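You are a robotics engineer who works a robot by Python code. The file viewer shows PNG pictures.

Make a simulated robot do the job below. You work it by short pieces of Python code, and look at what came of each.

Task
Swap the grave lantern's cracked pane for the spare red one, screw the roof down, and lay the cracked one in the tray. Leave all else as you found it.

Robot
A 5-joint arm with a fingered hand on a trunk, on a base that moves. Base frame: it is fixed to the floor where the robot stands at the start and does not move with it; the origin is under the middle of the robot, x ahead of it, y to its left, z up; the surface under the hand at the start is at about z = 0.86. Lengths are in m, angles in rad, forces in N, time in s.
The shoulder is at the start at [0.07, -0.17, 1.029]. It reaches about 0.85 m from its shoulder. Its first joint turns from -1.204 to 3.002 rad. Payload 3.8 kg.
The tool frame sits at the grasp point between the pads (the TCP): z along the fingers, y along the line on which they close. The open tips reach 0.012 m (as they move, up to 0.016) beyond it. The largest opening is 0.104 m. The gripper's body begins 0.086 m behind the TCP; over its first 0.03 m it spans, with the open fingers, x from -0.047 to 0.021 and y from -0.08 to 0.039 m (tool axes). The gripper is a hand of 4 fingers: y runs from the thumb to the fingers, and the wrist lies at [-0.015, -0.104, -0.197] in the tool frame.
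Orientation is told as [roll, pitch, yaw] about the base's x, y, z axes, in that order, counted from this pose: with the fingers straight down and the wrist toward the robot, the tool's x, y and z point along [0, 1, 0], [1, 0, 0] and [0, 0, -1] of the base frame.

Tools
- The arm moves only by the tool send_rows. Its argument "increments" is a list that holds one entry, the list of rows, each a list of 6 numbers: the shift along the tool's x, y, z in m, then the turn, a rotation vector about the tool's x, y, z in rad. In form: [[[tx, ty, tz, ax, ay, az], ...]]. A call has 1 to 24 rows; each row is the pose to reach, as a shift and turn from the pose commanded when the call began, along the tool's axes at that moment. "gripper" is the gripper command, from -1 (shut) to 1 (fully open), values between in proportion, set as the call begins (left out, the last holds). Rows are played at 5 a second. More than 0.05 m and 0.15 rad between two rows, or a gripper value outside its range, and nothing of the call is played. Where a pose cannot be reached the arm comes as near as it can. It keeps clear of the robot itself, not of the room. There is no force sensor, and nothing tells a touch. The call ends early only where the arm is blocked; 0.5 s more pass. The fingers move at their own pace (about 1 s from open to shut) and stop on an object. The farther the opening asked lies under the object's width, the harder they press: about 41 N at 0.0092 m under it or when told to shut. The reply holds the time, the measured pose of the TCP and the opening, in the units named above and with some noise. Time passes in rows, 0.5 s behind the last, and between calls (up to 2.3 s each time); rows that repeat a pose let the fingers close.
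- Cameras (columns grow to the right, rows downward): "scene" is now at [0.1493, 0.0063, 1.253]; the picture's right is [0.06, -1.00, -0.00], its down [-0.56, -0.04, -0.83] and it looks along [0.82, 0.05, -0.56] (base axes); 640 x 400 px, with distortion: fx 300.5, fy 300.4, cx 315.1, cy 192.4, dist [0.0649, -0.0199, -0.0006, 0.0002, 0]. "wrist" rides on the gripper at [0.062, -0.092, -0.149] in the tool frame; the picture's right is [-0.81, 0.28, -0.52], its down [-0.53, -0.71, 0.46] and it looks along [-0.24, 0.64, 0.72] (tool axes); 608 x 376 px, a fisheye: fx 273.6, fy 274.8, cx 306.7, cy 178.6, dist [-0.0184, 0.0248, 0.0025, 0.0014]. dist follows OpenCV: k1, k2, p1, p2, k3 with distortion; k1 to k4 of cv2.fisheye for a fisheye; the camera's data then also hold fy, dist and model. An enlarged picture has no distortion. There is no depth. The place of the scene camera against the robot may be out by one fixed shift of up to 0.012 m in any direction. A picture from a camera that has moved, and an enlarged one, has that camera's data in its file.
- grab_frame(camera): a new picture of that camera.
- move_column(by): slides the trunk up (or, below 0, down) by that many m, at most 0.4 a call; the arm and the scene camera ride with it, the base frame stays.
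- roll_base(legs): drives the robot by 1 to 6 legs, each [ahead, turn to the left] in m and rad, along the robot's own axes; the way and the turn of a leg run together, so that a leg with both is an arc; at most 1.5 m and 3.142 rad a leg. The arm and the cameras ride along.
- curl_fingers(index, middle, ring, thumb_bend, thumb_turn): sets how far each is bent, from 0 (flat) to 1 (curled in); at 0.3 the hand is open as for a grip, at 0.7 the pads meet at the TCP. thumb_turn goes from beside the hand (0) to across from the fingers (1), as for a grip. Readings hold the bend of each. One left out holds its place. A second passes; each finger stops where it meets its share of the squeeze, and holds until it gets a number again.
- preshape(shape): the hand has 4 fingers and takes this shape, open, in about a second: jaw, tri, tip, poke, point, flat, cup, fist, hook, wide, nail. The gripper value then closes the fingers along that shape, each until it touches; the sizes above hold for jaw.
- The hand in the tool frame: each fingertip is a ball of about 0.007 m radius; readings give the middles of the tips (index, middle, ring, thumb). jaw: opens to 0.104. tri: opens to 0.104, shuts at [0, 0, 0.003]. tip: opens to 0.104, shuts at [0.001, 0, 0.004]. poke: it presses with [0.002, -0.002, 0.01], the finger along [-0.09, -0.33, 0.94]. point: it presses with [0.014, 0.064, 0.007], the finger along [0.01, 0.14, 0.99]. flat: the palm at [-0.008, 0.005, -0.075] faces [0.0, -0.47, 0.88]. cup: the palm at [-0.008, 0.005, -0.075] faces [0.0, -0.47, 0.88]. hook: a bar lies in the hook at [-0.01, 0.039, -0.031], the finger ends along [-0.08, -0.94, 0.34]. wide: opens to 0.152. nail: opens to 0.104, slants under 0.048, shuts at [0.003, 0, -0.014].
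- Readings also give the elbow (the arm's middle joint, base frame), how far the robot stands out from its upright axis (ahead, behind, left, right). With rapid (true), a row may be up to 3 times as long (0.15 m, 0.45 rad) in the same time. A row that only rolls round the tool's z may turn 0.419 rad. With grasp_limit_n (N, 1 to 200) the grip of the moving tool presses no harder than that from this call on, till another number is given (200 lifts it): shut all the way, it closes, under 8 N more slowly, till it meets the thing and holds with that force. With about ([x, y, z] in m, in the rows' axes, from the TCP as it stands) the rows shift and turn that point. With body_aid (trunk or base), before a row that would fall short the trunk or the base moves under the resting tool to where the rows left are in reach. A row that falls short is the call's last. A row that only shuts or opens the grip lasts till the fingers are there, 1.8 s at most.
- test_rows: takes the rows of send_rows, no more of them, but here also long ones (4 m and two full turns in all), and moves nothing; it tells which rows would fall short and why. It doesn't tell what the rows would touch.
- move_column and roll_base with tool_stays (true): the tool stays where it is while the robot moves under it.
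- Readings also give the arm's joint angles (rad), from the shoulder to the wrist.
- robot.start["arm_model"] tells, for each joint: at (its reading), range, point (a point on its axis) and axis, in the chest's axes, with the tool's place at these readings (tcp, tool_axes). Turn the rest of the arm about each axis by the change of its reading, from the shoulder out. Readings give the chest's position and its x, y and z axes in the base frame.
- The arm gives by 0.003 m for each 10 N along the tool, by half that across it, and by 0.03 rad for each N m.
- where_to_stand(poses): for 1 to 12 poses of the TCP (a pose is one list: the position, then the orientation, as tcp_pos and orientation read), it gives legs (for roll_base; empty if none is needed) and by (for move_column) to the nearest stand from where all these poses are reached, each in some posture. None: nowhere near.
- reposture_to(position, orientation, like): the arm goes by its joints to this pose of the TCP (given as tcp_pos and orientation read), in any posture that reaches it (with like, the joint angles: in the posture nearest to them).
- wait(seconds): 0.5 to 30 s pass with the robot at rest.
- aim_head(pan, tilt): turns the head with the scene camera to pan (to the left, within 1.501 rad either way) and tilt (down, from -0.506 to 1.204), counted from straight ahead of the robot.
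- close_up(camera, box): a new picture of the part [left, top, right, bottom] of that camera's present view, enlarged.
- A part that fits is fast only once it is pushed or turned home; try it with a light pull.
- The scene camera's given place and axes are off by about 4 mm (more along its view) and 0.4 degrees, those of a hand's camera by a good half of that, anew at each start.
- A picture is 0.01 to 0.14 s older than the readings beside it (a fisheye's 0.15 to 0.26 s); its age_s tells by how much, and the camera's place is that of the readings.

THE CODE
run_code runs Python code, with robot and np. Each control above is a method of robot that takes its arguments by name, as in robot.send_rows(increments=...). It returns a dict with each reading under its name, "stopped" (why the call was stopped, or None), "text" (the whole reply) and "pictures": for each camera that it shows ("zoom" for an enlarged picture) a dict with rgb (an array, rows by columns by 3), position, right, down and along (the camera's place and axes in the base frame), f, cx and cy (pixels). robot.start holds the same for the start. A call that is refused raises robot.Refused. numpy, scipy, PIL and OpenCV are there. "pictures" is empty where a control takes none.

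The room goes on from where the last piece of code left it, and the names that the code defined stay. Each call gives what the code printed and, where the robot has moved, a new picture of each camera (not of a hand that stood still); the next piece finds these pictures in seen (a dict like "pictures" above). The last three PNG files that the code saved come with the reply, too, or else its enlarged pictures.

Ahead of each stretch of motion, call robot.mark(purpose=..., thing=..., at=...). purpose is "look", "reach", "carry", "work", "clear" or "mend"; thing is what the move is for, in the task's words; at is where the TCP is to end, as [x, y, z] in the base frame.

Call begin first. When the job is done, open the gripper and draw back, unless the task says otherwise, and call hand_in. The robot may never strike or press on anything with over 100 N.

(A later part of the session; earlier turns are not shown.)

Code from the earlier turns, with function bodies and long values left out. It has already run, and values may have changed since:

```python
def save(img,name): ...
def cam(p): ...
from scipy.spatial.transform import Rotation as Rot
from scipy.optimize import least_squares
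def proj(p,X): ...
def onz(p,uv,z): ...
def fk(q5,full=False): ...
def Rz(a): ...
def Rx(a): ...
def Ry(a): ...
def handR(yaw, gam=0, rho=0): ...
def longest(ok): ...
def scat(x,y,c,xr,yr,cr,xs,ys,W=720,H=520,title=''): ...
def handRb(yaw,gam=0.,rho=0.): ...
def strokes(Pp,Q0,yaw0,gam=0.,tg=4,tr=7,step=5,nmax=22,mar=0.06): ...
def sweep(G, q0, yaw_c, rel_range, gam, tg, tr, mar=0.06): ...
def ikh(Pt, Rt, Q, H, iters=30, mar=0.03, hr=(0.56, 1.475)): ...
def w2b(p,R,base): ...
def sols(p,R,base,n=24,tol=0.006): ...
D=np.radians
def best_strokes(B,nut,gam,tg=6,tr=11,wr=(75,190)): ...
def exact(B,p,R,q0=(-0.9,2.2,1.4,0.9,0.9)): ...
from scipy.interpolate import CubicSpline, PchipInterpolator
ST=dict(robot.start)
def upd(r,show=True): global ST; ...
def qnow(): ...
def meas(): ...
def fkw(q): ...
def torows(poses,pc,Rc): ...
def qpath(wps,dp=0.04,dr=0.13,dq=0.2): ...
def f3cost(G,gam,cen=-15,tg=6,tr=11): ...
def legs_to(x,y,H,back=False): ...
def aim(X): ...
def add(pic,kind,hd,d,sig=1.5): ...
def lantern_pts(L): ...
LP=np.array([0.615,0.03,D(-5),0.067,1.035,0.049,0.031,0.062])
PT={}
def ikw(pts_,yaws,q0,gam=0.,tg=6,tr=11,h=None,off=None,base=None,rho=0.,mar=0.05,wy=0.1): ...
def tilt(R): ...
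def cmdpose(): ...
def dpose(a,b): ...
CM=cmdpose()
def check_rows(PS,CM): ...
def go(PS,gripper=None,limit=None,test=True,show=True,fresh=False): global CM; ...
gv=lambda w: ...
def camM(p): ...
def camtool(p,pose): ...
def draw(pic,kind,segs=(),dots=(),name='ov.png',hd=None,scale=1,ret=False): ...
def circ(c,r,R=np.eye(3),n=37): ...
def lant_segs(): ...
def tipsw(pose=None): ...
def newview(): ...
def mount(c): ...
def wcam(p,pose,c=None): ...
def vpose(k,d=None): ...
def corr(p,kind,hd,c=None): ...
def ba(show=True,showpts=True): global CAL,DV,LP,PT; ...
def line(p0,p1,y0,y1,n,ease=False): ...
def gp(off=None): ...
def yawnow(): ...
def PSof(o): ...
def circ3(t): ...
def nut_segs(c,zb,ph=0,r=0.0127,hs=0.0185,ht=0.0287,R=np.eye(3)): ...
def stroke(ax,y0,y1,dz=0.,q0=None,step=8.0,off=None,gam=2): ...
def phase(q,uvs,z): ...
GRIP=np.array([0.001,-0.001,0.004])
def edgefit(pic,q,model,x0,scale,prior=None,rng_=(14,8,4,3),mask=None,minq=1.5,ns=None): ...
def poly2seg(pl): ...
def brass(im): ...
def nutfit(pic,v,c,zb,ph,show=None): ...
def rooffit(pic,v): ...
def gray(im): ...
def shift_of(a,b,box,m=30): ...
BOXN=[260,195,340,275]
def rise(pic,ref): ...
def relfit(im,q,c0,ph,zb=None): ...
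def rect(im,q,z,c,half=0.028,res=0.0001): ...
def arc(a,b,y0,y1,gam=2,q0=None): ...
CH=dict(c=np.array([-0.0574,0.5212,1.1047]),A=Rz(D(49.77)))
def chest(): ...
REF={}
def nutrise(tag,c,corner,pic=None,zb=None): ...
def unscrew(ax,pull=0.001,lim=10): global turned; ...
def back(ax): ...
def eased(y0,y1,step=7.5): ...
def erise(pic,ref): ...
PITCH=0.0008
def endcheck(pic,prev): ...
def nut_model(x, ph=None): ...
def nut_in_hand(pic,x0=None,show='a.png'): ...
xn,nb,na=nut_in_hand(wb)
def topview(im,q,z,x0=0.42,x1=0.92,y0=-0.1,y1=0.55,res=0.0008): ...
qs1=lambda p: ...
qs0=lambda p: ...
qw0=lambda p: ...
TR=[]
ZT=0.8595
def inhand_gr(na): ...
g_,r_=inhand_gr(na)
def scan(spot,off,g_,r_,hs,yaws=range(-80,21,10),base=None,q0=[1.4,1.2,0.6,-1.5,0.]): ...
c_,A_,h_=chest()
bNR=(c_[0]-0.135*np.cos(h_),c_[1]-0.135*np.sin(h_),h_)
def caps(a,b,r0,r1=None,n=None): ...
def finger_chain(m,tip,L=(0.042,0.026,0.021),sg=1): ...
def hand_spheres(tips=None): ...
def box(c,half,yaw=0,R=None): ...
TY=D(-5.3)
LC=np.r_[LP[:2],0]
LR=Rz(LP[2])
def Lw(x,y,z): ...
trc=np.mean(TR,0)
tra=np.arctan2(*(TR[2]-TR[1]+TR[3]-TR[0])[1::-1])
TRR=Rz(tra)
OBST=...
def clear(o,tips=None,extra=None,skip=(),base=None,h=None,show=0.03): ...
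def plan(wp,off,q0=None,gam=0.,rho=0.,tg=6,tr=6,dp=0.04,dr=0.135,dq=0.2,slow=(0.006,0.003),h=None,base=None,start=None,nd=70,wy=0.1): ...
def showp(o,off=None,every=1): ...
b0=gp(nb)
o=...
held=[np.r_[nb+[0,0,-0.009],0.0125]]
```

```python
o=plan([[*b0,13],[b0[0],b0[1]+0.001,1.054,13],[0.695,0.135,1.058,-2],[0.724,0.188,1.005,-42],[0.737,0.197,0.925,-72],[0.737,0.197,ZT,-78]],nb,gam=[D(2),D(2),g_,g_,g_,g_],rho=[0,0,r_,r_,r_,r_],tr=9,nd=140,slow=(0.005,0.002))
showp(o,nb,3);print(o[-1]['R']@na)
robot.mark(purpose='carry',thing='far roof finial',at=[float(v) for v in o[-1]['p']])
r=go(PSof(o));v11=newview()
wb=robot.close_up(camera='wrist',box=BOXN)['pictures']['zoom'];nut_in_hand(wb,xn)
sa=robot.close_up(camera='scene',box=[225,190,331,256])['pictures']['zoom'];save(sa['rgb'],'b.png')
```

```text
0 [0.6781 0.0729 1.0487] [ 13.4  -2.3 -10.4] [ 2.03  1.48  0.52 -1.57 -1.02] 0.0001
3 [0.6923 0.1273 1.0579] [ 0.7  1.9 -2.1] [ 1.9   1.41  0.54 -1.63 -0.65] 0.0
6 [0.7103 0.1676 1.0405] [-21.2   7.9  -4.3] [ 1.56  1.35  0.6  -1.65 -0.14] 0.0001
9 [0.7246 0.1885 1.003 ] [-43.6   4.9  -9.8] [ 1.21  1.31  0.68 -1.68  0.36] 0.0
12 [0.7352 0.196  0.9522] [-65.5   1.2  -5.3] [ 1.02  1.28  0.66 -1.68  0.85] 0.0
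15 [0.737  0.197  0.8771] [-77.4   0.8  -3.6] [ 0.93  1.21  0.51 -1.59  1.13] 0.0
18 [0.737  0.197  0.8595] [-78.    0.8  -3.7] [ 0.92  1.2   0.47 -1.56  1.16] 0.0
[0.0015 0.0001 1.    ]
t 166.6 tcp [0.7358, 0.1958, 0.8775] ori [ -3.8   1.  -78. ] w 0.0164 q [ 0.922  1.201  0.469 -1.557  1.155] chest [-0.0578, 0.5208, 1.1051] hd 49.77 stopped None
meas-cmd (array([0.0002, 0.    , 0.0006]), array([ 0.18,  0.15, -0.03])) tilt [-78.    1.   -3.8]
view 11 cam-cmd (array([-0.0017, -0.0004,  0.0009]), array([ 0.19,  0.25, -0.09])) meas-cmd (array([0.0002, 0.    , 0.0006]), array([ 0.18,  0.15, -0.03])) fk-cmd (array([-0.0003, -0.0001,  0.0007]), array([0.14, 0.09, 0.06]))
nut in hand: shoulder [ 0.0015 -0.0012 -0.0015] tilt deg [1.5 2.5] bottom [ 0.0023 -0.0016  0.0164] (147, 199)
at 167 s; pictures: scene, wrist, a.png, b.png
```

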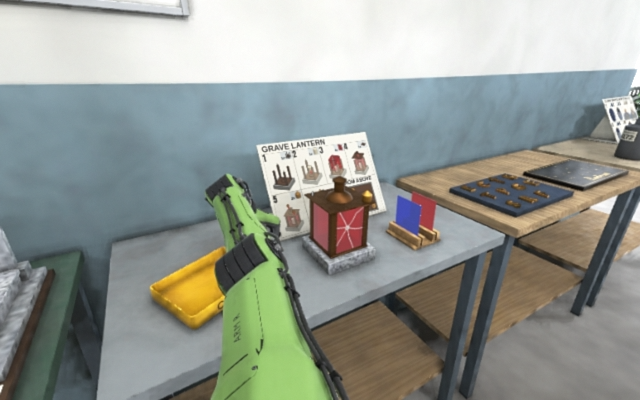

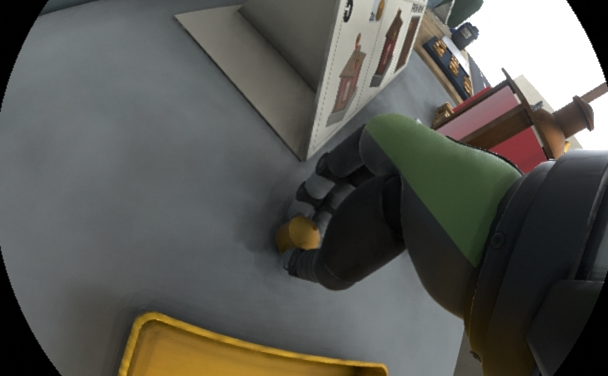

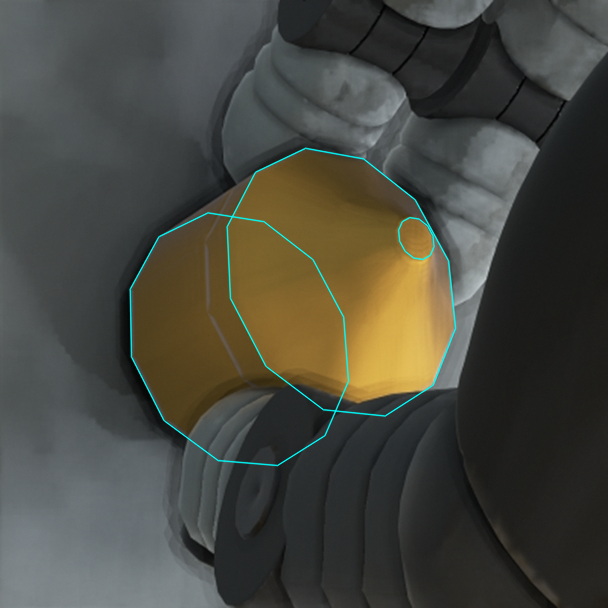

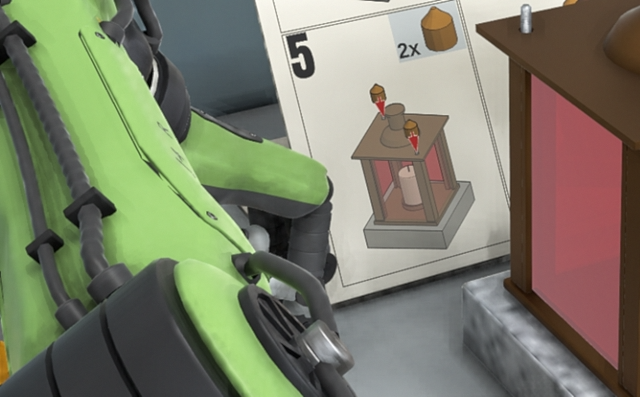

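```python
sb=robot.close_up(camera='scene',box=[292,160,398,226])['pictures']['zoom']
PROF=np.array([[0.037,0],[0.033,0.008],[0.025,0.016],[0.0145,0.0205],[0.0145,0.048],[0.020,0.048],[0.020,0.053],[0.003,0.061],[0,0.061]])
ROOF=dict(c=np.r_[LP[:2],LP[4]])
def prof_segs(c,R=np.eye(3)): return [circ(c+R@[0,0,h],r_,R) for r_,h in PROF[:-1]]
draw(sb,'s',prof_segs(ROOF['c'])+lant_segs()[:1],[],scale=2)
def chim_clear(o,tips):
    S,N=hand_spheres(tips);out=[]
    pl=np.concatenate([np.linspace(a,b,15) for a,b in zip(PROF[:-1],PROF[1:])])
    for a in o:
        Pw=a['p']+S[:,:3]@a['R'].T-ROOF['c'];rz=np.c_[np.hypot(Pw[:,0],Pw[:,1]),Pw[:,2]]
        d=np.linalg.norm(rz[:,None]-pl[None],axis=2).min(1)-S[:,3];out.append((round(float(d.min())*1000),N[d.argmin()]))
    return out
TOPEN=[[0.0081,0.0256,0.0039],[-0.0094,0.026,0.0039],[-0.0255,-0.0071,-0.0558],[0.0,-0.0287,0.0031]]
ys=np.array([-95,-80,-40,0,13]);print('FL as done',chim_clear(ikw([np.r_[PT['finFL'][:2],1.042]]*5,D(ys),[1.0,1.5,0.5,-1.6,1.0],D(2),off=GRIP),TOPEN))
ys=np.array([-108,-100,-92,-75,-60,-45,-30,-15,-8,0,6])
for back_,hs in((0.07,(1.04,1.05)),(0.10,(1.05,1.06)),(0.13,(1.055,1.065,1.075))):
    bNR=(c_[0]-back_*np.cos(h_),c_[1]-back_*np.sin(h_),h_)
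    for h in hs:
        o=ikw([np.r_[PT['finNR'][:2],1.042]]*len(ys),D(ys),[1.0,1.5,0.5,-1.6,1.0],D(2),h=h,off=GRIP,base=bNR,mar=0.03)
        T_=np.array([tilt(a['R']) for a in o]);print(back_,h,'gam',T_[:,1].round(0),'rho',T_[:,2].round(0),round(max(a['ep'] for a in o),4),[a['q'][3].round(2) for a in o[:2]],[c[0] for c in chim_clear(o,TOPEN)])
```

```text
FL as done [(1, 'finger2'), (2, 'finger2'), (14, 'finger2'), (13, 'thumb'), (8, 'thumb')]
0.07 1.04 gam [ 0.  0.  0.  1.  3.  3.  1. -1. -1. -1. -2.] rho [ 12.   9.   6.   1.  -1.  -0.  -0.  -4.  -7. -10. -13.] 0.0 [np.float64(-1.94), np.float64(-1.91)] [11, 14, 18, 25, 32, 25, 19, 12, 8, 0, -6]
0.07 1.05 gam [ 1.  1.  1.  2.  4.  4.  3.  0. -0. -1. -1.] rho [ 10.   7.   4.  -0.  -2.  -1.   0.  -3.  -5.  -8. -11.] 0.0 [np.float64(-1.93), np.float64(-1.9)] [11, 14, 18, 26, 32, 25, 19, 12, 8, 1, -5]
0.1 1.05 gam [ 1.  1.  1.  2.  3.  4.  3.  1.  0. -1. -1.] rho [13.  9.  6.  1. -2. -1.  1. -1. -3. -6. -9.] 0.0 [np.float64(-1.95), np.float64(-1.92)] [11, 14, 18, 25, 32, 25, 19, 12, 8, 2, -4]
0.1 1.06 gam [ 1.  1.  1.  2.  4.  6.  5.  2.  1.  0. -0.] rho [11.  8.  5. -1. -3. -2.  1.  0. -2. -5. -7.] 0.0 [np.float64(-1.95), np.float64(-1.91)] [11, 14, 18, 26, 32, 25, 18, 12, 8, 3, -3]
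0.13 1.055 gam [ 1.  1.  1.  1.  3.  4.  4.  2.  1.  0. -0.] rho [15. 11.  8.  2. -1. -2.  0.  0. -2. -4. -6.] 0.0 [np.float64(-1.96), np.float64(-1.93)] [11, 14, 18, 25, 32, 25, 18, 12, 8, 3, -3]
0.13 1.065 gam [1. 1. 1. 2. 4. 6. 6. 3. 2. 1. 0.] rho [13. 10.  7.  1. -3. -3.  1.  1. -0. -3. -5.] 0.0 [np.float64(-1.95), np.float64(-1.92)] [11, 14, 18, 26, 32, 25, 18, 11, 7, 3, -2]
0.13 1.075 gam [1. 1. 1. 2. 4. 7. 7. 4. 3. 1. 1.] rho [12.  8.  5. -1. -4. -4.  1.  2.  1. -1. -4.] 0.0 [np.float64(-1.95), np.float64(-1.92)] [11, 14, 18, 26, 31, 24, 18, 11, 7, 3, -1]
at 167 s; pictures: ov.png
```

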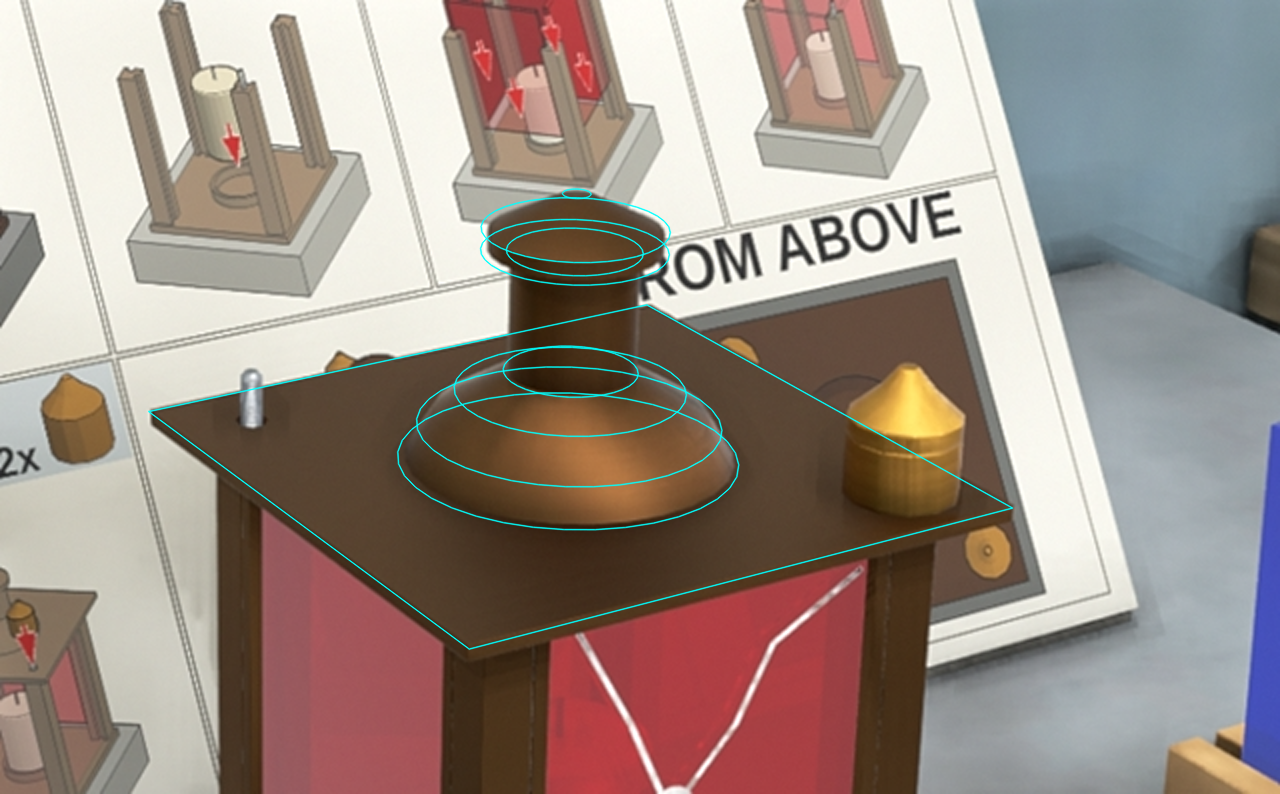

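```python
SPOT_FL=CM[0]+CM[1]@np.array([0.0023,-0.0016,0.0164]);POSE_FL=CM;print(SPOT_FL)
OBST['nutFL']=box(SPOT_FL+[0,0,0.014],[0.012,0.012,0.015])
nutNR=np.r_[PT['finNR'][:2],1.0412];fw=np.array([np.cos(h_),np.sin(h_),0])
pre=nutNR+0.10*fw+[0,0,0.05+0.04];g0=gp()
o=plan([[*g0,-78],[g0[0],g0[1],g0[2]+0.05,-77],[0.72,0.19,1.02,-78],[0.685,0.145,1.11,-88],[*pre,-98]],GRIP,gam=D(2),tr=11,slow=(0.012,0.012),dp=0.045)
showp(o,GRIP);clear(o,tips=TOPEN);
print(chim_clear(o[-4:],TOPEN))
for t in np.linspace(0,1,6): print(chim_clear([dict(p=o[-1]['p']-t*0.1*fw,R=o[-1]['R'])],TOPEN),end='')
print(chim_clear([dict(p=o[-1]['p']-0.1*fw-[0,0,0.05],R=o[-1]['R'])],TOPEN))
```

```text
[0.7364 0.1978 0.8604]
0 [0.7361 0.197  0.8914] [-77.5   2.3  -3.1] [ 0.96  1.22  0.49 -1.58  1.12] 0.0
1 [0.736  0.1969 0.9298] [-77.    2.1  -1.7] [ 0.99  1.25  0.58 -1.66  1.09] 0.0
2 [0.7308 0.195  0.9724] [-77.3   2.    0.2] [ 1.02  1.29  0.68 -1.75  1.07] 0.0
3 [0.7214 0.1908 1.0141] [-77.9   1.8   2.6] [ 1.06  1.33  0.77 -1.83  1.05] 0.0
4 [0.7108 0.1811 1.0545] [-80.1   1.3   6.6] [ 1.09  1.37  0.86 -1.89  1.07] 0.0
5 [0.6976 0.163  1.0911] [-84.5   0.8  11.6] [ 1.12  1.43  0.93 -1.93  1.12] 0.0
6 [0.6778 0.1345 1.1155] [-89.8   0.2  14.6] [ 1.12  1.49  0.96 -1.96  1.17] 0.0001
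7 [0.6565 0.1    1.1268] [-94.1  -0.2  15. ] [ 1.12  1.55  0.94 -1.96  1.18] 0.0
8 [0.6415 0.0744 1.1306] [-96.8  -0.5  14.9] [ 1.11  1.6   0.9  -1.94  1.18] 0.0
9 [0.6325 0.0588 1.1312] [-98.3  -0.6  14.6] [ 1.11  1.62  0.87 -1.93  1.17] 0.0
clear {'table': (0.0233, 'finger0', 0), 'board': (0.0288, 'finger0', 0), 'trayR': (0.0226, 'thumb', 0), 'nutFL': (0.0063, 'finger0', 0)}
[(57, 'finger1'), (42, 'finger1'), (36, 'finger1'), (33, 'finger1')]
[(33, 'finger1')][(36, 'finger1')][(43, 'thumb')][(42, 'thumb')][(47, 'thumb')][(54, 'thumb')][(24, 'thumb')]
at 167 s; pictures: none, as the robot has not moved
```

```python
def avgchest(exp=None):
    CH['c']=np.array(ST['chest position']);A=np.array(ST['chest axes']).T;CH['A']=Rz(np.arctan2(A[1,0],A[0,0]))
def resync(prev):
    """after a base or trunk move the arm's joints are unchanged: get the chest from the commanded tool pose"""
    global CM
    c,A,_=prev[0];pl=A.T@(prev[1][0]-c);Rl=A.T@prev[1][1]
    CM=cmdpose();A2=CM[1]@Rl.T;A2=Rz(np.arctan2(A2[1,0],A2[0,0]));c2=CM[0]-A2@pl
    avgchest();print('chest from tool',c2,round(np.degrees(np.arctan2(A2[1,0],A2[0,0])),2),'read',CH['c'],round(np.degrees(chest()[2]),2))
    CH['c']=0.6*c2+0.4*CH['c']
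def column(by):
    prev=(chest(),CM);upd(robot.move_column(by=float(by)));resync(prev)
def roll(legs):
    prev=(chest(),CM);upd(robot.roll_base(legs=[[float(a),float(b)] for a,b in legs]));resync(prev)
robot.mark(purpose='clear',thing='far roof finial',at=[float(v) for v in o[1]['p']])
PS=PSof(o);go([CM]+PS,gripper=gv(0.04))
robot.mark(purpose='reach',thing='near roof finial',at=[0.567,-0.017,1.046])
roll([[-0.10,0]])
column(1.055-chest()[0][2]);v12=newview()
wa=robot.close_up(camera='wrist',box=[205,125,425,345])['pictures']['zoom']
draw(wa,'w',lant_segs(),[],hd=v12,scale=1.5,name='a.png');print(gp())
```

```text
t 170.1 tcp [0.6305, 0.0577, 1.1342] ori [ 14.7  -0.4 -98. ] w 0.0404 q [ 1.115  1.623  0.876 -1.925  1.164] chest [-0.0567, 0.5211, 1.1024] hd 49.77 stopped None
meas-cmd (array([ 0.0001, -0.0005, -0.0006]), array([ 0.18, -0.13,  0.28])) tilt [-98.   -0.4  14.7]
t 171.6 tcp [0.5645, -0.0199, 1.1341] ori [ 14.8  -0.6 -98.4] w 0.0404 q [ 1.107  1.621  0.871 -1.927  1.175] chest [-0.1225, 0.4438, 1.1052] hd 49.77 stopped None
chest from tool [-0.1202  0.4474  1.1046] 49.55 read [-0.1225  0.4438  1.1052] 49.69
t 172.8 tcp [0.5653, -0.0198, 1.086] ori [ 14.8  -0.6 -98.5] w 0.0404 q [ 1.108  1.623  0.874 -1.927  1.173] chest [-0.1208, 0.4443, 1.0551] hd 49.69 stopped None
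chest from tool [-0.1211  0.4459  1.0551] 49.69 read [-0.1208  0.4443  1.0551] 49.69
view 12 cam-cmd (array([-0.0018, -0.0018,  0.0011]), array([ 0.01, -0.04, -0.01])) meas-cmd (array([-0.0006, -0.0015,  0.001 ]), array([-0.05, -0.17,  0.05])) fk-cmd (array([-0.0002, -0.0008,  0.0011]), array([-0.07, -0.06,  0.07]))
[ 0.568  -0.0176  1.0814]
at 173 s; pictures: scene, wrist, a.png
```

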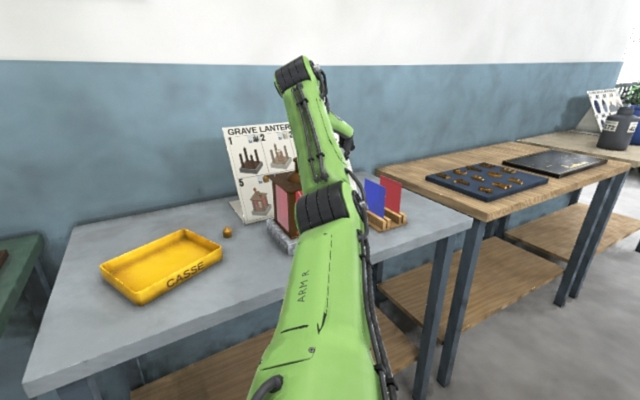

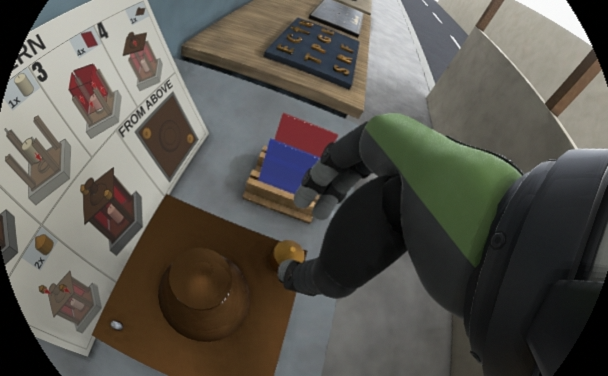

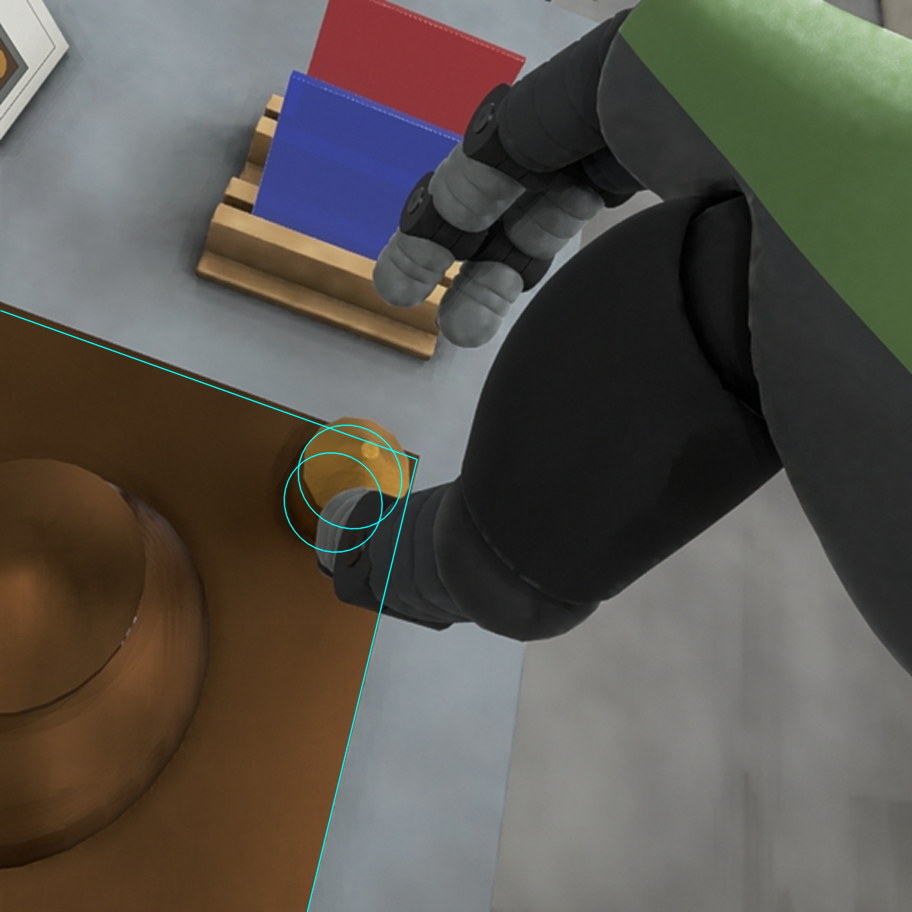

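```python
wb=robot.close_up(camera='wrist',box=[255,215,335,295])['pictures']['zoom']
we=robot.close_up(camera='wrist',box=[85,185,285,376])['pictures']['zoom']
for nm,pose in(('cmd',CM),('avg',vpose(v12)),('fk',fkw(qnow()))):
    q=wcam(wb,pose);print(nm,relfit(wb['rgb'],q,PT['finNR'],[0,10,20]))
x,sc=relfit(wb['rgb'],wcam(wb,vpose(v12)),PT['finNR'],[0,10,20])
draw(wb,'w',nut_segs(x,LP[4],x[2],r=0.0126,hs=0.018,ht=0.0293)+lant_segs()[:1],[],hd=v12,name='a.png')
draw(we,'w',lant_segs()+prof_segs(ROOF['c'])[::2],[np.r_[PT['finFL'][:2],LP[4]],np.r_[PT['finFL'][:2],LP[4]+0.012]],hd=v12,name='b.png',scale=1.5)
```

```text
cmd (array([ 0.5677, -0.0175,  0.4252]), (76, 110))
avg (array([ 0.5669, -0.0189,  0.4261]), (78, 110))
fk (array([ 0.5673, -0.0189, -0.1012]), (78, 110))
at 173 s; pictures: a.png, b.png
```

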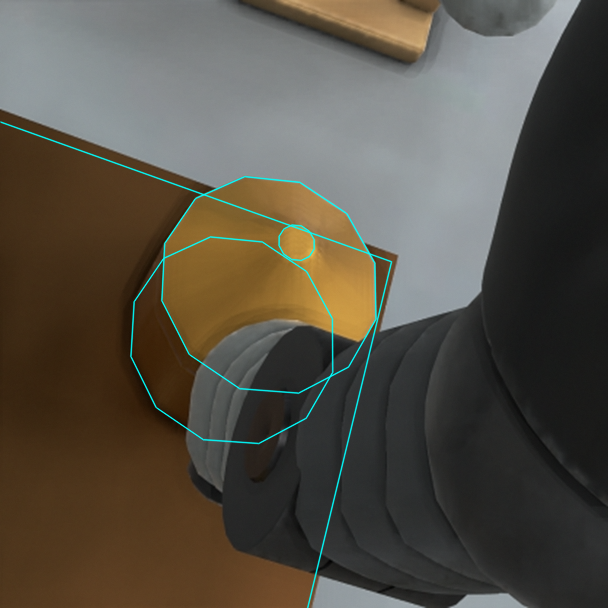

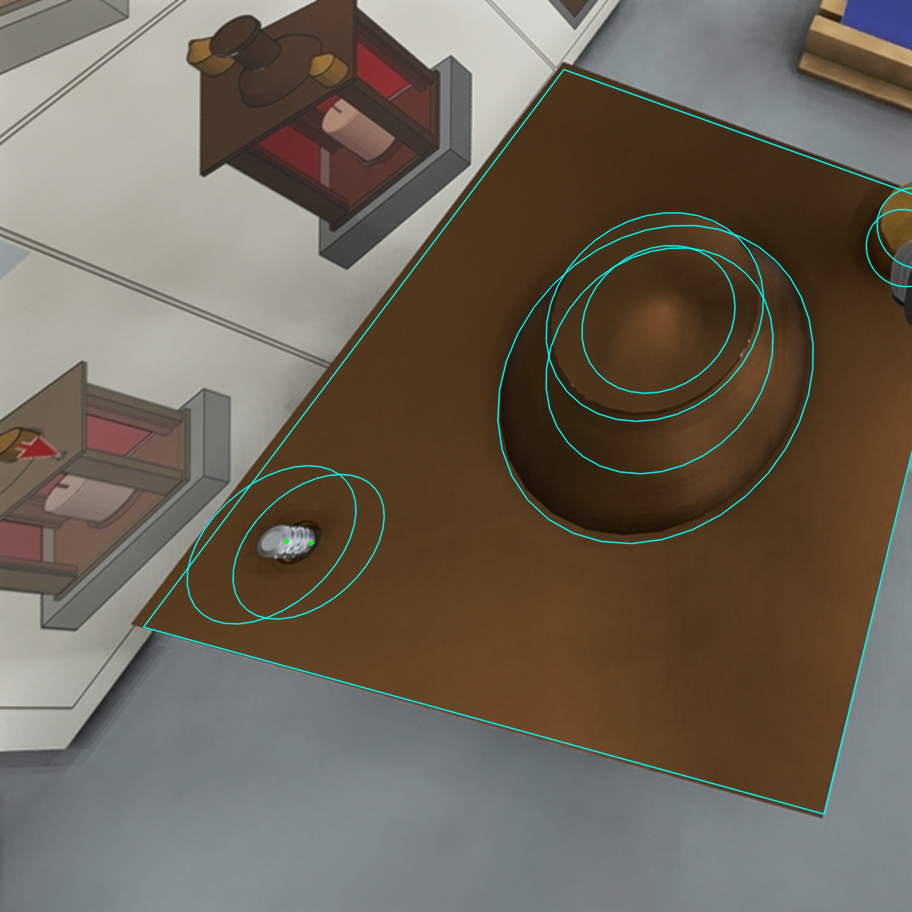

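```python
f15=lambda u,v:((u+0.5)/1.5-0.5,(v+0.5)/1.5-0.5)
add(we,'w',v12,{'FR':f15(563,62),'FL':f15(131,624),'NL':f15(824,818)},1.2)
add(wb,'w',v12,{'NR':(398,255),'finNR':(297,242)},1.5)
ba()
q=corr(cam(we),'w',v12);print('stud foot',onz(q,f15(299,541),LP[4]),'top',onz(q,f15(272,543),LP[4]+0.0105))
print('cmd',relfit(wb['rgb'],wcam(wb,CM),PT['finNR'],[0,10,20]))
draw(we,'w',lant_segs(),[np.r_[PT['finFL'][:2],LP[4]],np.r_[PT['finFL'][:2],LP[4]+0.012]],hd=v12,name='b.png',scale=1.5)
```

```text
rms 0.7182138494879259 cal s [ 0.0045 -0.0011  0.0037] [ 0.0571 -0.0338 -0.1063] [-0.001  -0.0045 -0.0037] w [-0.0012 -0.0024  0.0035] [-0.1183  0.1195 -0.065 ] sd [0.0006 0.0006 0.0012]
L [ 0.6223  0.0276 -0.0959  0.0676  1.0293  0.0505  0.029   0.0601] -5.496678977503352 sd [0.0004 0.0005 0.0029 0.0002 0.0008 0.0002 0.0004 0.0007]
{0: array([-0.2, -0.3,  0.7]), 1: array([-0.2, -0.1,  0.1]), 2: array([ 0.3,  0.1, -0.1]), 12: array([ 0. ,  0.1, -1.4])}
NL [0.5615 0.1014 1.0293]
NR [ 0.5485 -0.0332  1.0293]
FR [ 0.6831 -0.0462  1.0293]
FL [0.6961 0.0884 1.0293]
finFL [0.6774 0.073  1.0584]
finNR [ 0.5672 -0.0179  1.0584]
chim [0.6223 0.0276 1.0894]
blueF [ 0.6099 -0.1915  0.9883]
blueN [ 0.5221 -0.1836  0.9891]
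rackNL [ 0.5087 -0.1625  0.8636]
rackNR [ 0.4999 -0.2728  0.8659]
redF [ 0.6048 -0.2518  0.9876]
redN [ 0.5172 -0.2441  0.9889]
[('finFL', 'w', array([ 0.5, -3. ])), ('chim', 'w', array([ 2.1, -1.5])), ('rackNR', 'w', array([-2.9, -0.9]))]
tips [-0.3 -1.7  1.2 -0.1 -1.   1.4 -0.7 -0.6]
stud foot [0.6779 0.0731 1.0293] top [0.6783 0.0738 1.0398]
cmd (array([ 0.5677, -0.0171,  0.4311]), (63, 110))
at 173 s; pictures: b.png
```

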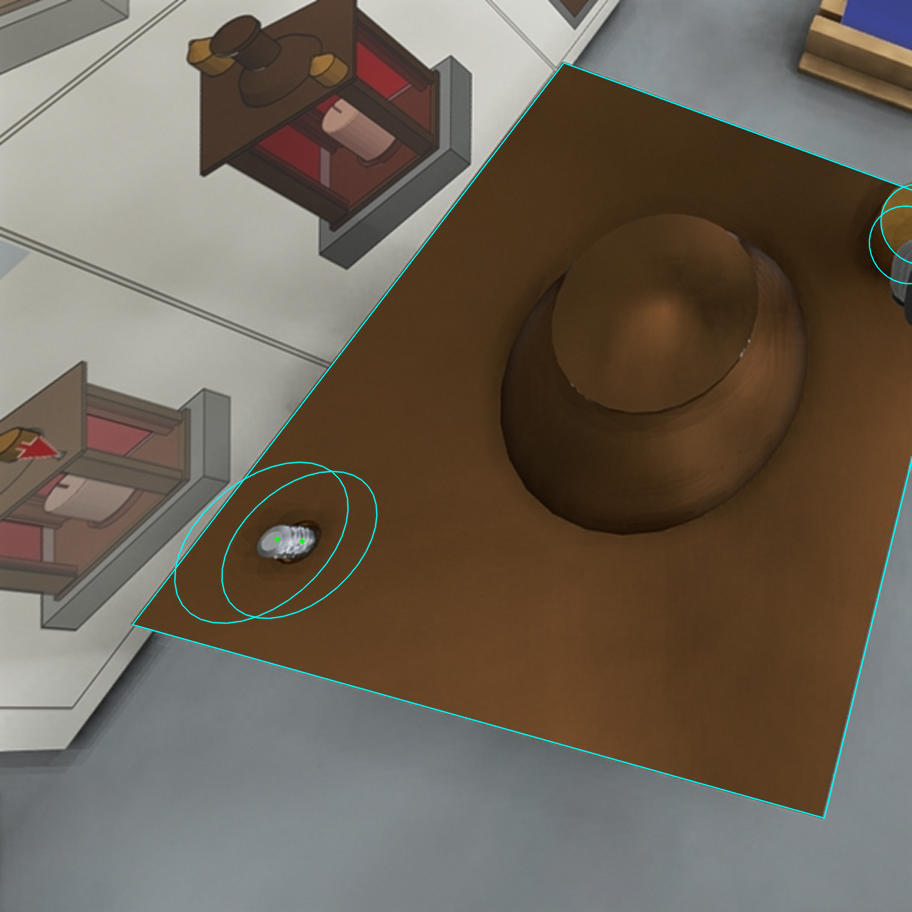

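```python
ROOF['c']=np.r_[LP[:2],LP[4]]
cN=np.array([0.5675,-0.0175,0]);cor=PT['NR'];ax=np.r_[cN[:2],1.0418];Y0,Y1=-106,-3
g0=gp();o=plan([[*g0,np.degrees(yawnow())],[ax[0],ax[1],ax[2]+0.02,-103],[*ax,Y0]],GRIP,gam=D(2),tr=11,slow=(0.012,0.002));showp(o,GRIP);print(chim_clear(o,TOPEN))
go(PSof(o));newview()
REF.clear();z,p0=nutrise('s',cN,cor)
robot.mark(purpose='work',thing='near roof finial',at=[float(v) for v in CM[0]])
turned=0;unscrew(ax,pull=0.0003,lim=26);newview()
pe=[robot.close_up(camera='wrist',box=BOXN)['pictures']['zoom']]
print(relfit(pe[0]['rgb'],wcam(pe[0],CM),cN,[0,10,20]))
save(np.hstack([p0['rgb'],pe[0]['rgb']]),'a.png')
```

```text
0 [ 0.5675 -0.0175  1.0671] [-102.2    0.    13.3] [ 1.07  1.61  0.83 -1.94  1.24] 0.0
1 [ 0.5675 -0.0175  1.0553] [-104.3    0.4   12.2] [ 1.05  1.6   0.8  -1.95  1.27] 0.0
2 [ 0.5675 -0.0175  1.0483] [-105.3    0.6   11.5] [ 1.05  1.6   0.78 -1.95  1.29] 0.0
3 [ 0.5675 -0.0175  1.0442] [-105.8    0.7   11.1] [ 1.04  1.6   0.77 -1.95  1.29] 0.0
4 [ 0.5675 -0.0175  1.0418] [-106.1    0.8   10.9] [ 1.04  1.59  0.76 -1.95  1.3 ] 0.0
[(18, 'thumb'), (16, 'thumb'), (15, 'thumb'), (13, 'thumb'), (11, 'thumb')]
t 174.0 tcp [0.5651, -0.019, 1.0457] ori [  11.1    0.9 -105.9] w 0.0404 q [ 1.044  1.593  0.766 -1.943  1.295] chest [-0.1205, 0.4442, 1.0547] hd 49.69 stopped None
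meas-cmd (array([-0.0004, -0.001 ,  0.0002]), array([ 0.05, -0.28,  0.21])) tilt [-105.9    0.9   11.1]
view 13 cam-cmd (array([-0.0016, -0.002 ,  0.0002]), array([ 0.16, -0.22,  0.3 ])) meas-cmd (array([-0.0004, -0.001 ,  0.0002]), array([ 0.05, -0.28,  0.21])) fk-cmd (array([0.0009, 0.0005, 0.0006]), array([ 0.12, -0.27,  0.29]))
   s rise -1.81 across 0.39 phase 15.6 corner [0. 0.] 1.0 (45, 131)
end 103 0.0152 [-0.0002 -0.0009]
view 14 cam-cmd (array([-0.0011, -0.0017, -0.    ]), array([ 0.17,  0.18, -0.03])) meas-cmd (array([-0.0006, -0.0012, -0.0018]), array([ 0.09,  0.01, -0.04])) fk-cmd (array([-0.0005, -0.0009, -0.0021]), array([ 0.18,  0.15, -0.01]))
(array([ 0.5684, -0.0178,  0.0522]), (73, 125))
at 178 s; pictures: scene, wrist, a.png
```

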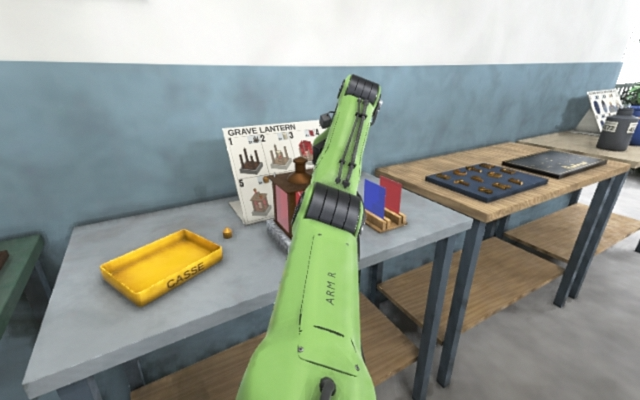

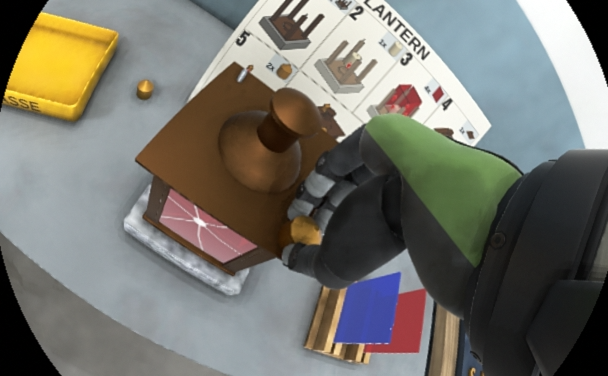

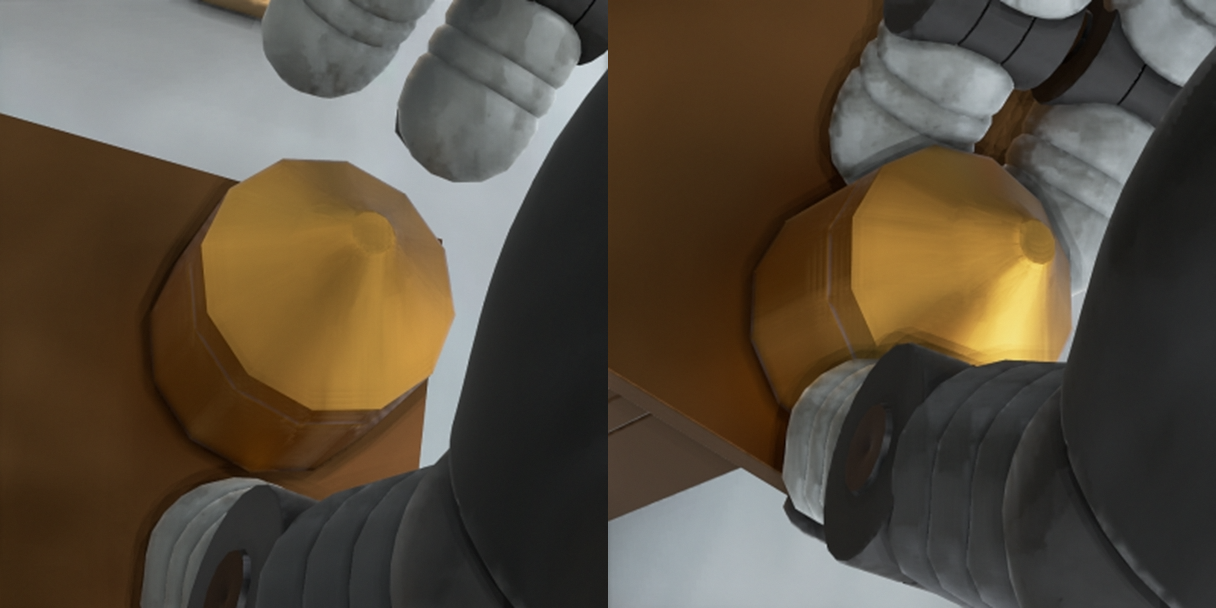

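```python
def tipof(pic,ref,refuv):
    u,v=int(refuv[0]),int(refuv[1]);b,s=shift_of(ref['rgb'],pic['rgb'],(u-29,v-31,u+25,v+34),45);return np.array(refuv)+b,s
def phase_now(pic,c,zb):
    q=wcam(pic,CM);best=None
    for dx,dy in((0,0),(0.0008,0),(-0.0008,0),(0,0.0008),(0,-0.0008)):
        b=relfit(pic['rgb'],q,np.array(c[:2])+[dx,dy],[0,10,20],zb)
        if best is None or b[1][0]>best[1][0]: best=b
        if best[1][0]>0.8*best[1][1]: break
    return best[0][:2],round(float(np.degrees(best[0][2])%30),1),best[1]
tp=None;EN=pe[0]
for k in range(15):
    ax[2]=1.0418+PITCH*turned/360*0.97
    back(ax)
    unscrew(ax,pull=0.0015);pe.append(robot.close_up(camera='wrist',box=BOXN)['pictures']['zoom'])
    t2,s2=tipof(pe[-1],pe[1] if len(pe)>2 else EN,t1 if len(pe)>2 else (428,242))
    if len(pe)==2: t1=t2
    print('    tip',t2.round(1),s2,phase_now(pe[-1],cN,LP[4]+PITCH*turned/360))
    if tp is not None and(np.linalg.norm(t2-tp)>12 or s2<0.8): print('changed');break
    tp=t2
save(np.hstack([p['rgb'] for p in pe[-3:]]),'a.png')
```

```text
end 206 0.0189 [ 0.001  -0.0005]
    tip [414.3 247.2] 0.99 (array([ 0.5679, -0.0171]), 6.2, (82, 123))
end 309 0.0146 [ 0.0005 -0.0016]
    tip [416.4 253.1] 0.99 (array([ 0.5675, -0.0174]), 13.7, (78, 122))
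end 412 0.0153 [ 0.0009 -0.0005]
    tip [423.6 247.9] 0.98 (array([ 0.5683, -0.018 ]), 20.8, (83, 123))
end 516 0.0164 [ 0.0007 -0.0009]
    tip [417.4 250.6] 0.99 (array([ 0.5677, -0.0175]), 28.9, (84, 123))
end 619 0.016 [ 0.0017 -0.0009]
    tip [416.3 246.4] 1.0 (array([ 0.568 , -0.0173]), 4.8, (87, 123))
end 722 0.0175 [ 0.0008 -0.0002]
    tip [414. 246.] 1.0 (array([ 0.5679, -0.017 ]), 6.5, (86, 123))
end 825 0.0159 [-0.0007 -0.001 ]
    tip [422.  255.1] 0.98 (array([ 0.5676, -0.0179]), 14.6, (78, 123))
changed
at 242 s; pictures: scene, wrist, a.png
```

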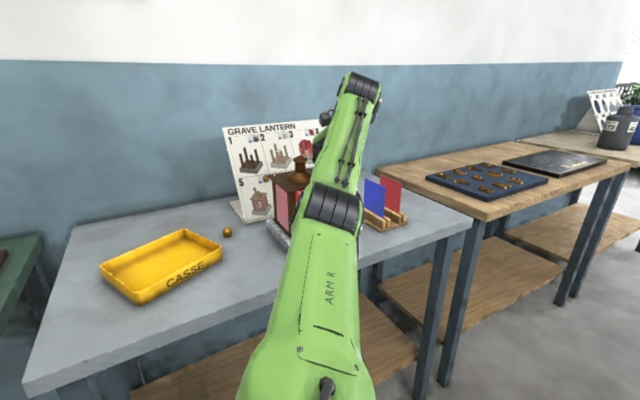

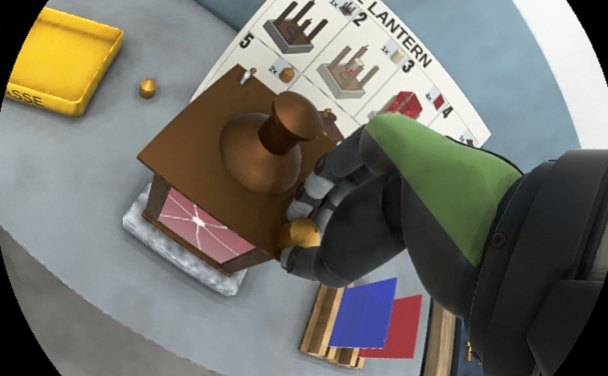

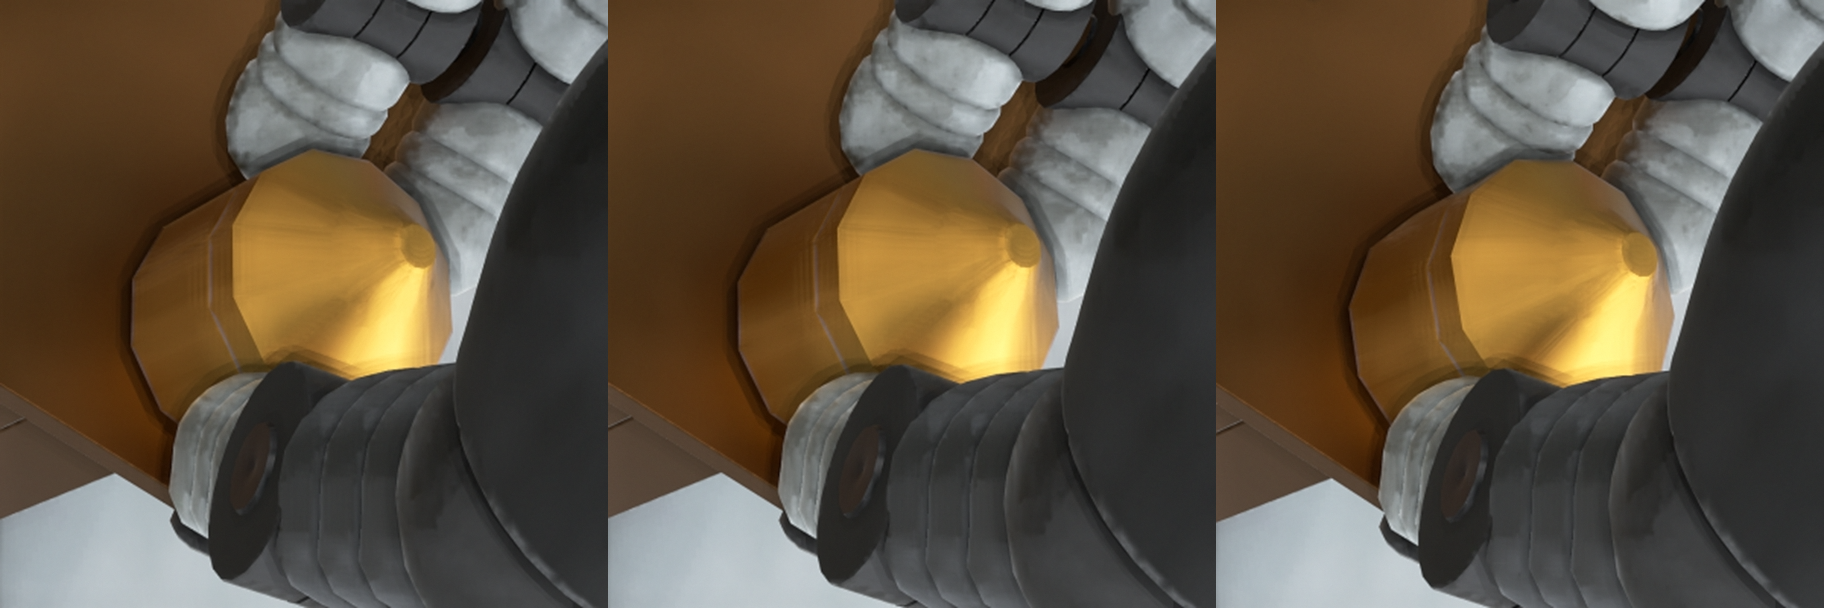

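```python
def rel_tip(pic):
    t,s=tipof(pic,pe[1],t1);a,s1=shift_of(pe[1]['rgb'],pic['rgb'],(70,435,150,505),30)
    q=wcam(pic,CM);X=np.r_[cN[:2],LP[4]+0.03];dz=proj(q,X+[0,0,0.001])[0]-proj(q,X)[0];d=t-t1-a
    return d@dz/(dz@dz),np.cross(dz,d)/np.linalg.norm(dz),s,s1
print([np.round(rel_tip(p)[:2],1) for p in pe[1:]]);zp=rel_tip(pe[-1])[0]
for k in range(9):
    ax[2]=1.0418+PITCH*turned/360*0.95
    back(ax)
    unscrew(ax,pull=0.002);pe.append(robot.close_up(camera='wrist',box=BOXN)['pictures']['zoom'])
    z,ac,s,s1=rel_tip(pe[-1]);print('    rise %.2f across %.1f'%(z,ac),s,s1,phase_now(pe[-1],cN,LP[4]+PITCH*turned/360)[1:])
    if abs(z-zp-0.2)>0.9 or abs(ac)>7 or s<0.8: print('changed');break
    zp=z
save(np.hstack([p['rgb'] for p in pe[-3:]]),'a.png')
```

```text
[array([-0.,  0.]), array([0.4, 2.8]), array([0.4, 0.7]), array([0.6, 0.9]), array([ 0.6, -2. ]), array([ 0.5, -2.1]), array([1.2, 4. ])]
end 928 0.0149 [-0.0011 -0.0016]
    rise 1.29 across -0.8 0.98 1.0 (22.6, (67, 123))
end 1031 0.0159 [-0.0004 -0.0022]
    rise 1.72 across 2.9 0.99 1.0 (27.5, (83, 123))
end 1134 0.0164 [ 0.003  -0.0012]
    rise 1.63 across -0.0 0.99 1.0 (2.2, (82, 123))
end 1237 0.0132 [-0.0001 -0.0016]
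    rise 1.93 across 2.7 0.99 1.0 (11.8, (78, 123))
end 1340 0.014 [-0.0002 -0.0018]
    rise 2.05 across -0.5 0.99 1.0 (18.4, (88, 123))
end 1443 0.0147 [-0.0005 -0.0011]
    rise 2.14 across 5.4 0.99 1.0 (27.4, (81, 123))
end 1547 0.0159 [-0.0019 -0.001 ]
    rise 6.30 across 13.5 0.88 1.0 (5.3, (43, 122))
changed
at 307 s; pictures: scene, wrist, a.png
```

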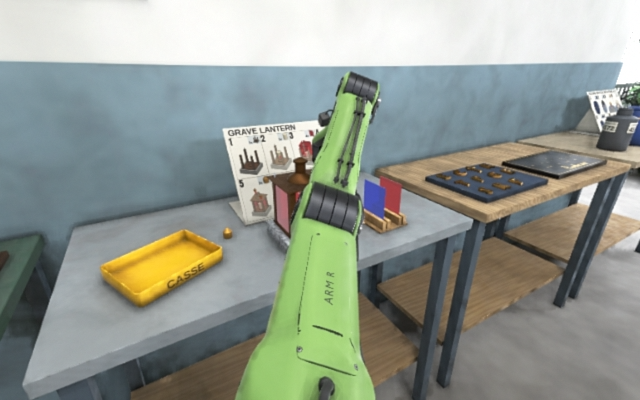

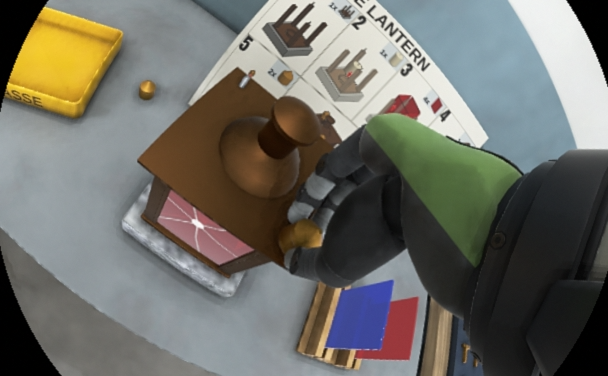

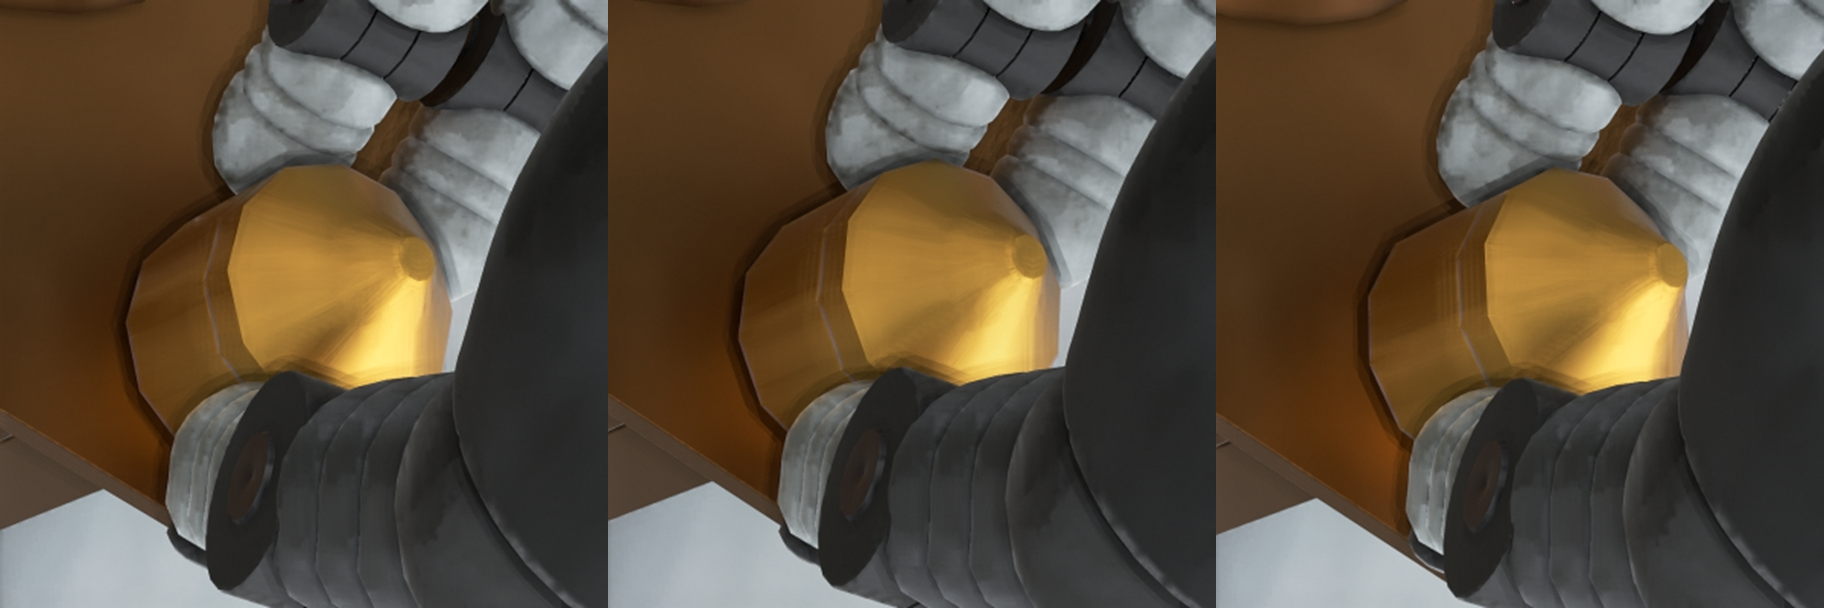

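```python
xn,nb,na=nut_in_hand(pe[-1],[-0.001,-0.001,-0.001,0,D(8)]);print('axis world',CM[1]@na,'bottom world',CM[0]+CM[1]@nb,circ3(ST['fingertips']),ST['fingertips'])
g_,r_=inhand_gr(na);print(np.degrees([g_,r_]))
for spot in([0.675,0.18,0.86],[0.67,0.185,0.86]): scan(spot,nb,g_,r_,[1.055],yaws=range(-100,1,5),q0=[1.0,1.2,0.8,-1.7,1.0])
```

```text
nut in hand: shoulder [-0.0025 -0.0003  0.0001] tilt deg [2.1 8.5] bottom [ 0.0001 -0.001   0.0178] (131, 197)
axis world [ 0.0298 -0.062   0.9976] bottom world [ 0.5675 -0.0196  1.0331] (array([-0.0019, -0.001 ]), np.float64(0.01744734509282737)) [[0.0093, 0.0124, 0.0038], [-0.0092, 0.0149, 0.0033], [-0.0251, -0.0043, -0.0667], [-0.0015, -0.0184, 0.0033]]
[-2.1404 -8.4886]
1.055 [(-100, 17.7), (-95, 15.5), (-90, 13.2), (-85, 10.7), (-80, 8.2), (-75, 5.6), (-70, 2.9), (-65, 0.2), (-60, 2.6), (-55, 5.3), (-50, 7.9), (-45, 10.5), (-40, 12.9), (-35, 15.1), (-30, 17.1), (-25, 18.7), (-20, 19.9), (-15, 20.7), (-10, 21.1), (-5, 21.0), (0, 20.6)] [ 0.86  1.17  0.79 -1.76  0.99]
1.055 [(-100, 16.5), (-95, 14.3), (-90, 12.0), (-85, 9.6), (-80, 7.1), (-75, 4.5), (-70, 1.8), (-65, 0.9), (-60, 3.6), (-55, 6.4), (-50, 9.0), (-45, 11.6), (-40, 14.1), (-35, 16.4), (-30, 18.4), (-25, 20.0), (-20, 21.3), (-15, 22.2), (-10, 22.6), (-5, 22.6), (0, 45.5)] [ 0.85  1.16  0.82 -1.79  0.99]
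at 307 s; pictures: a.png
```

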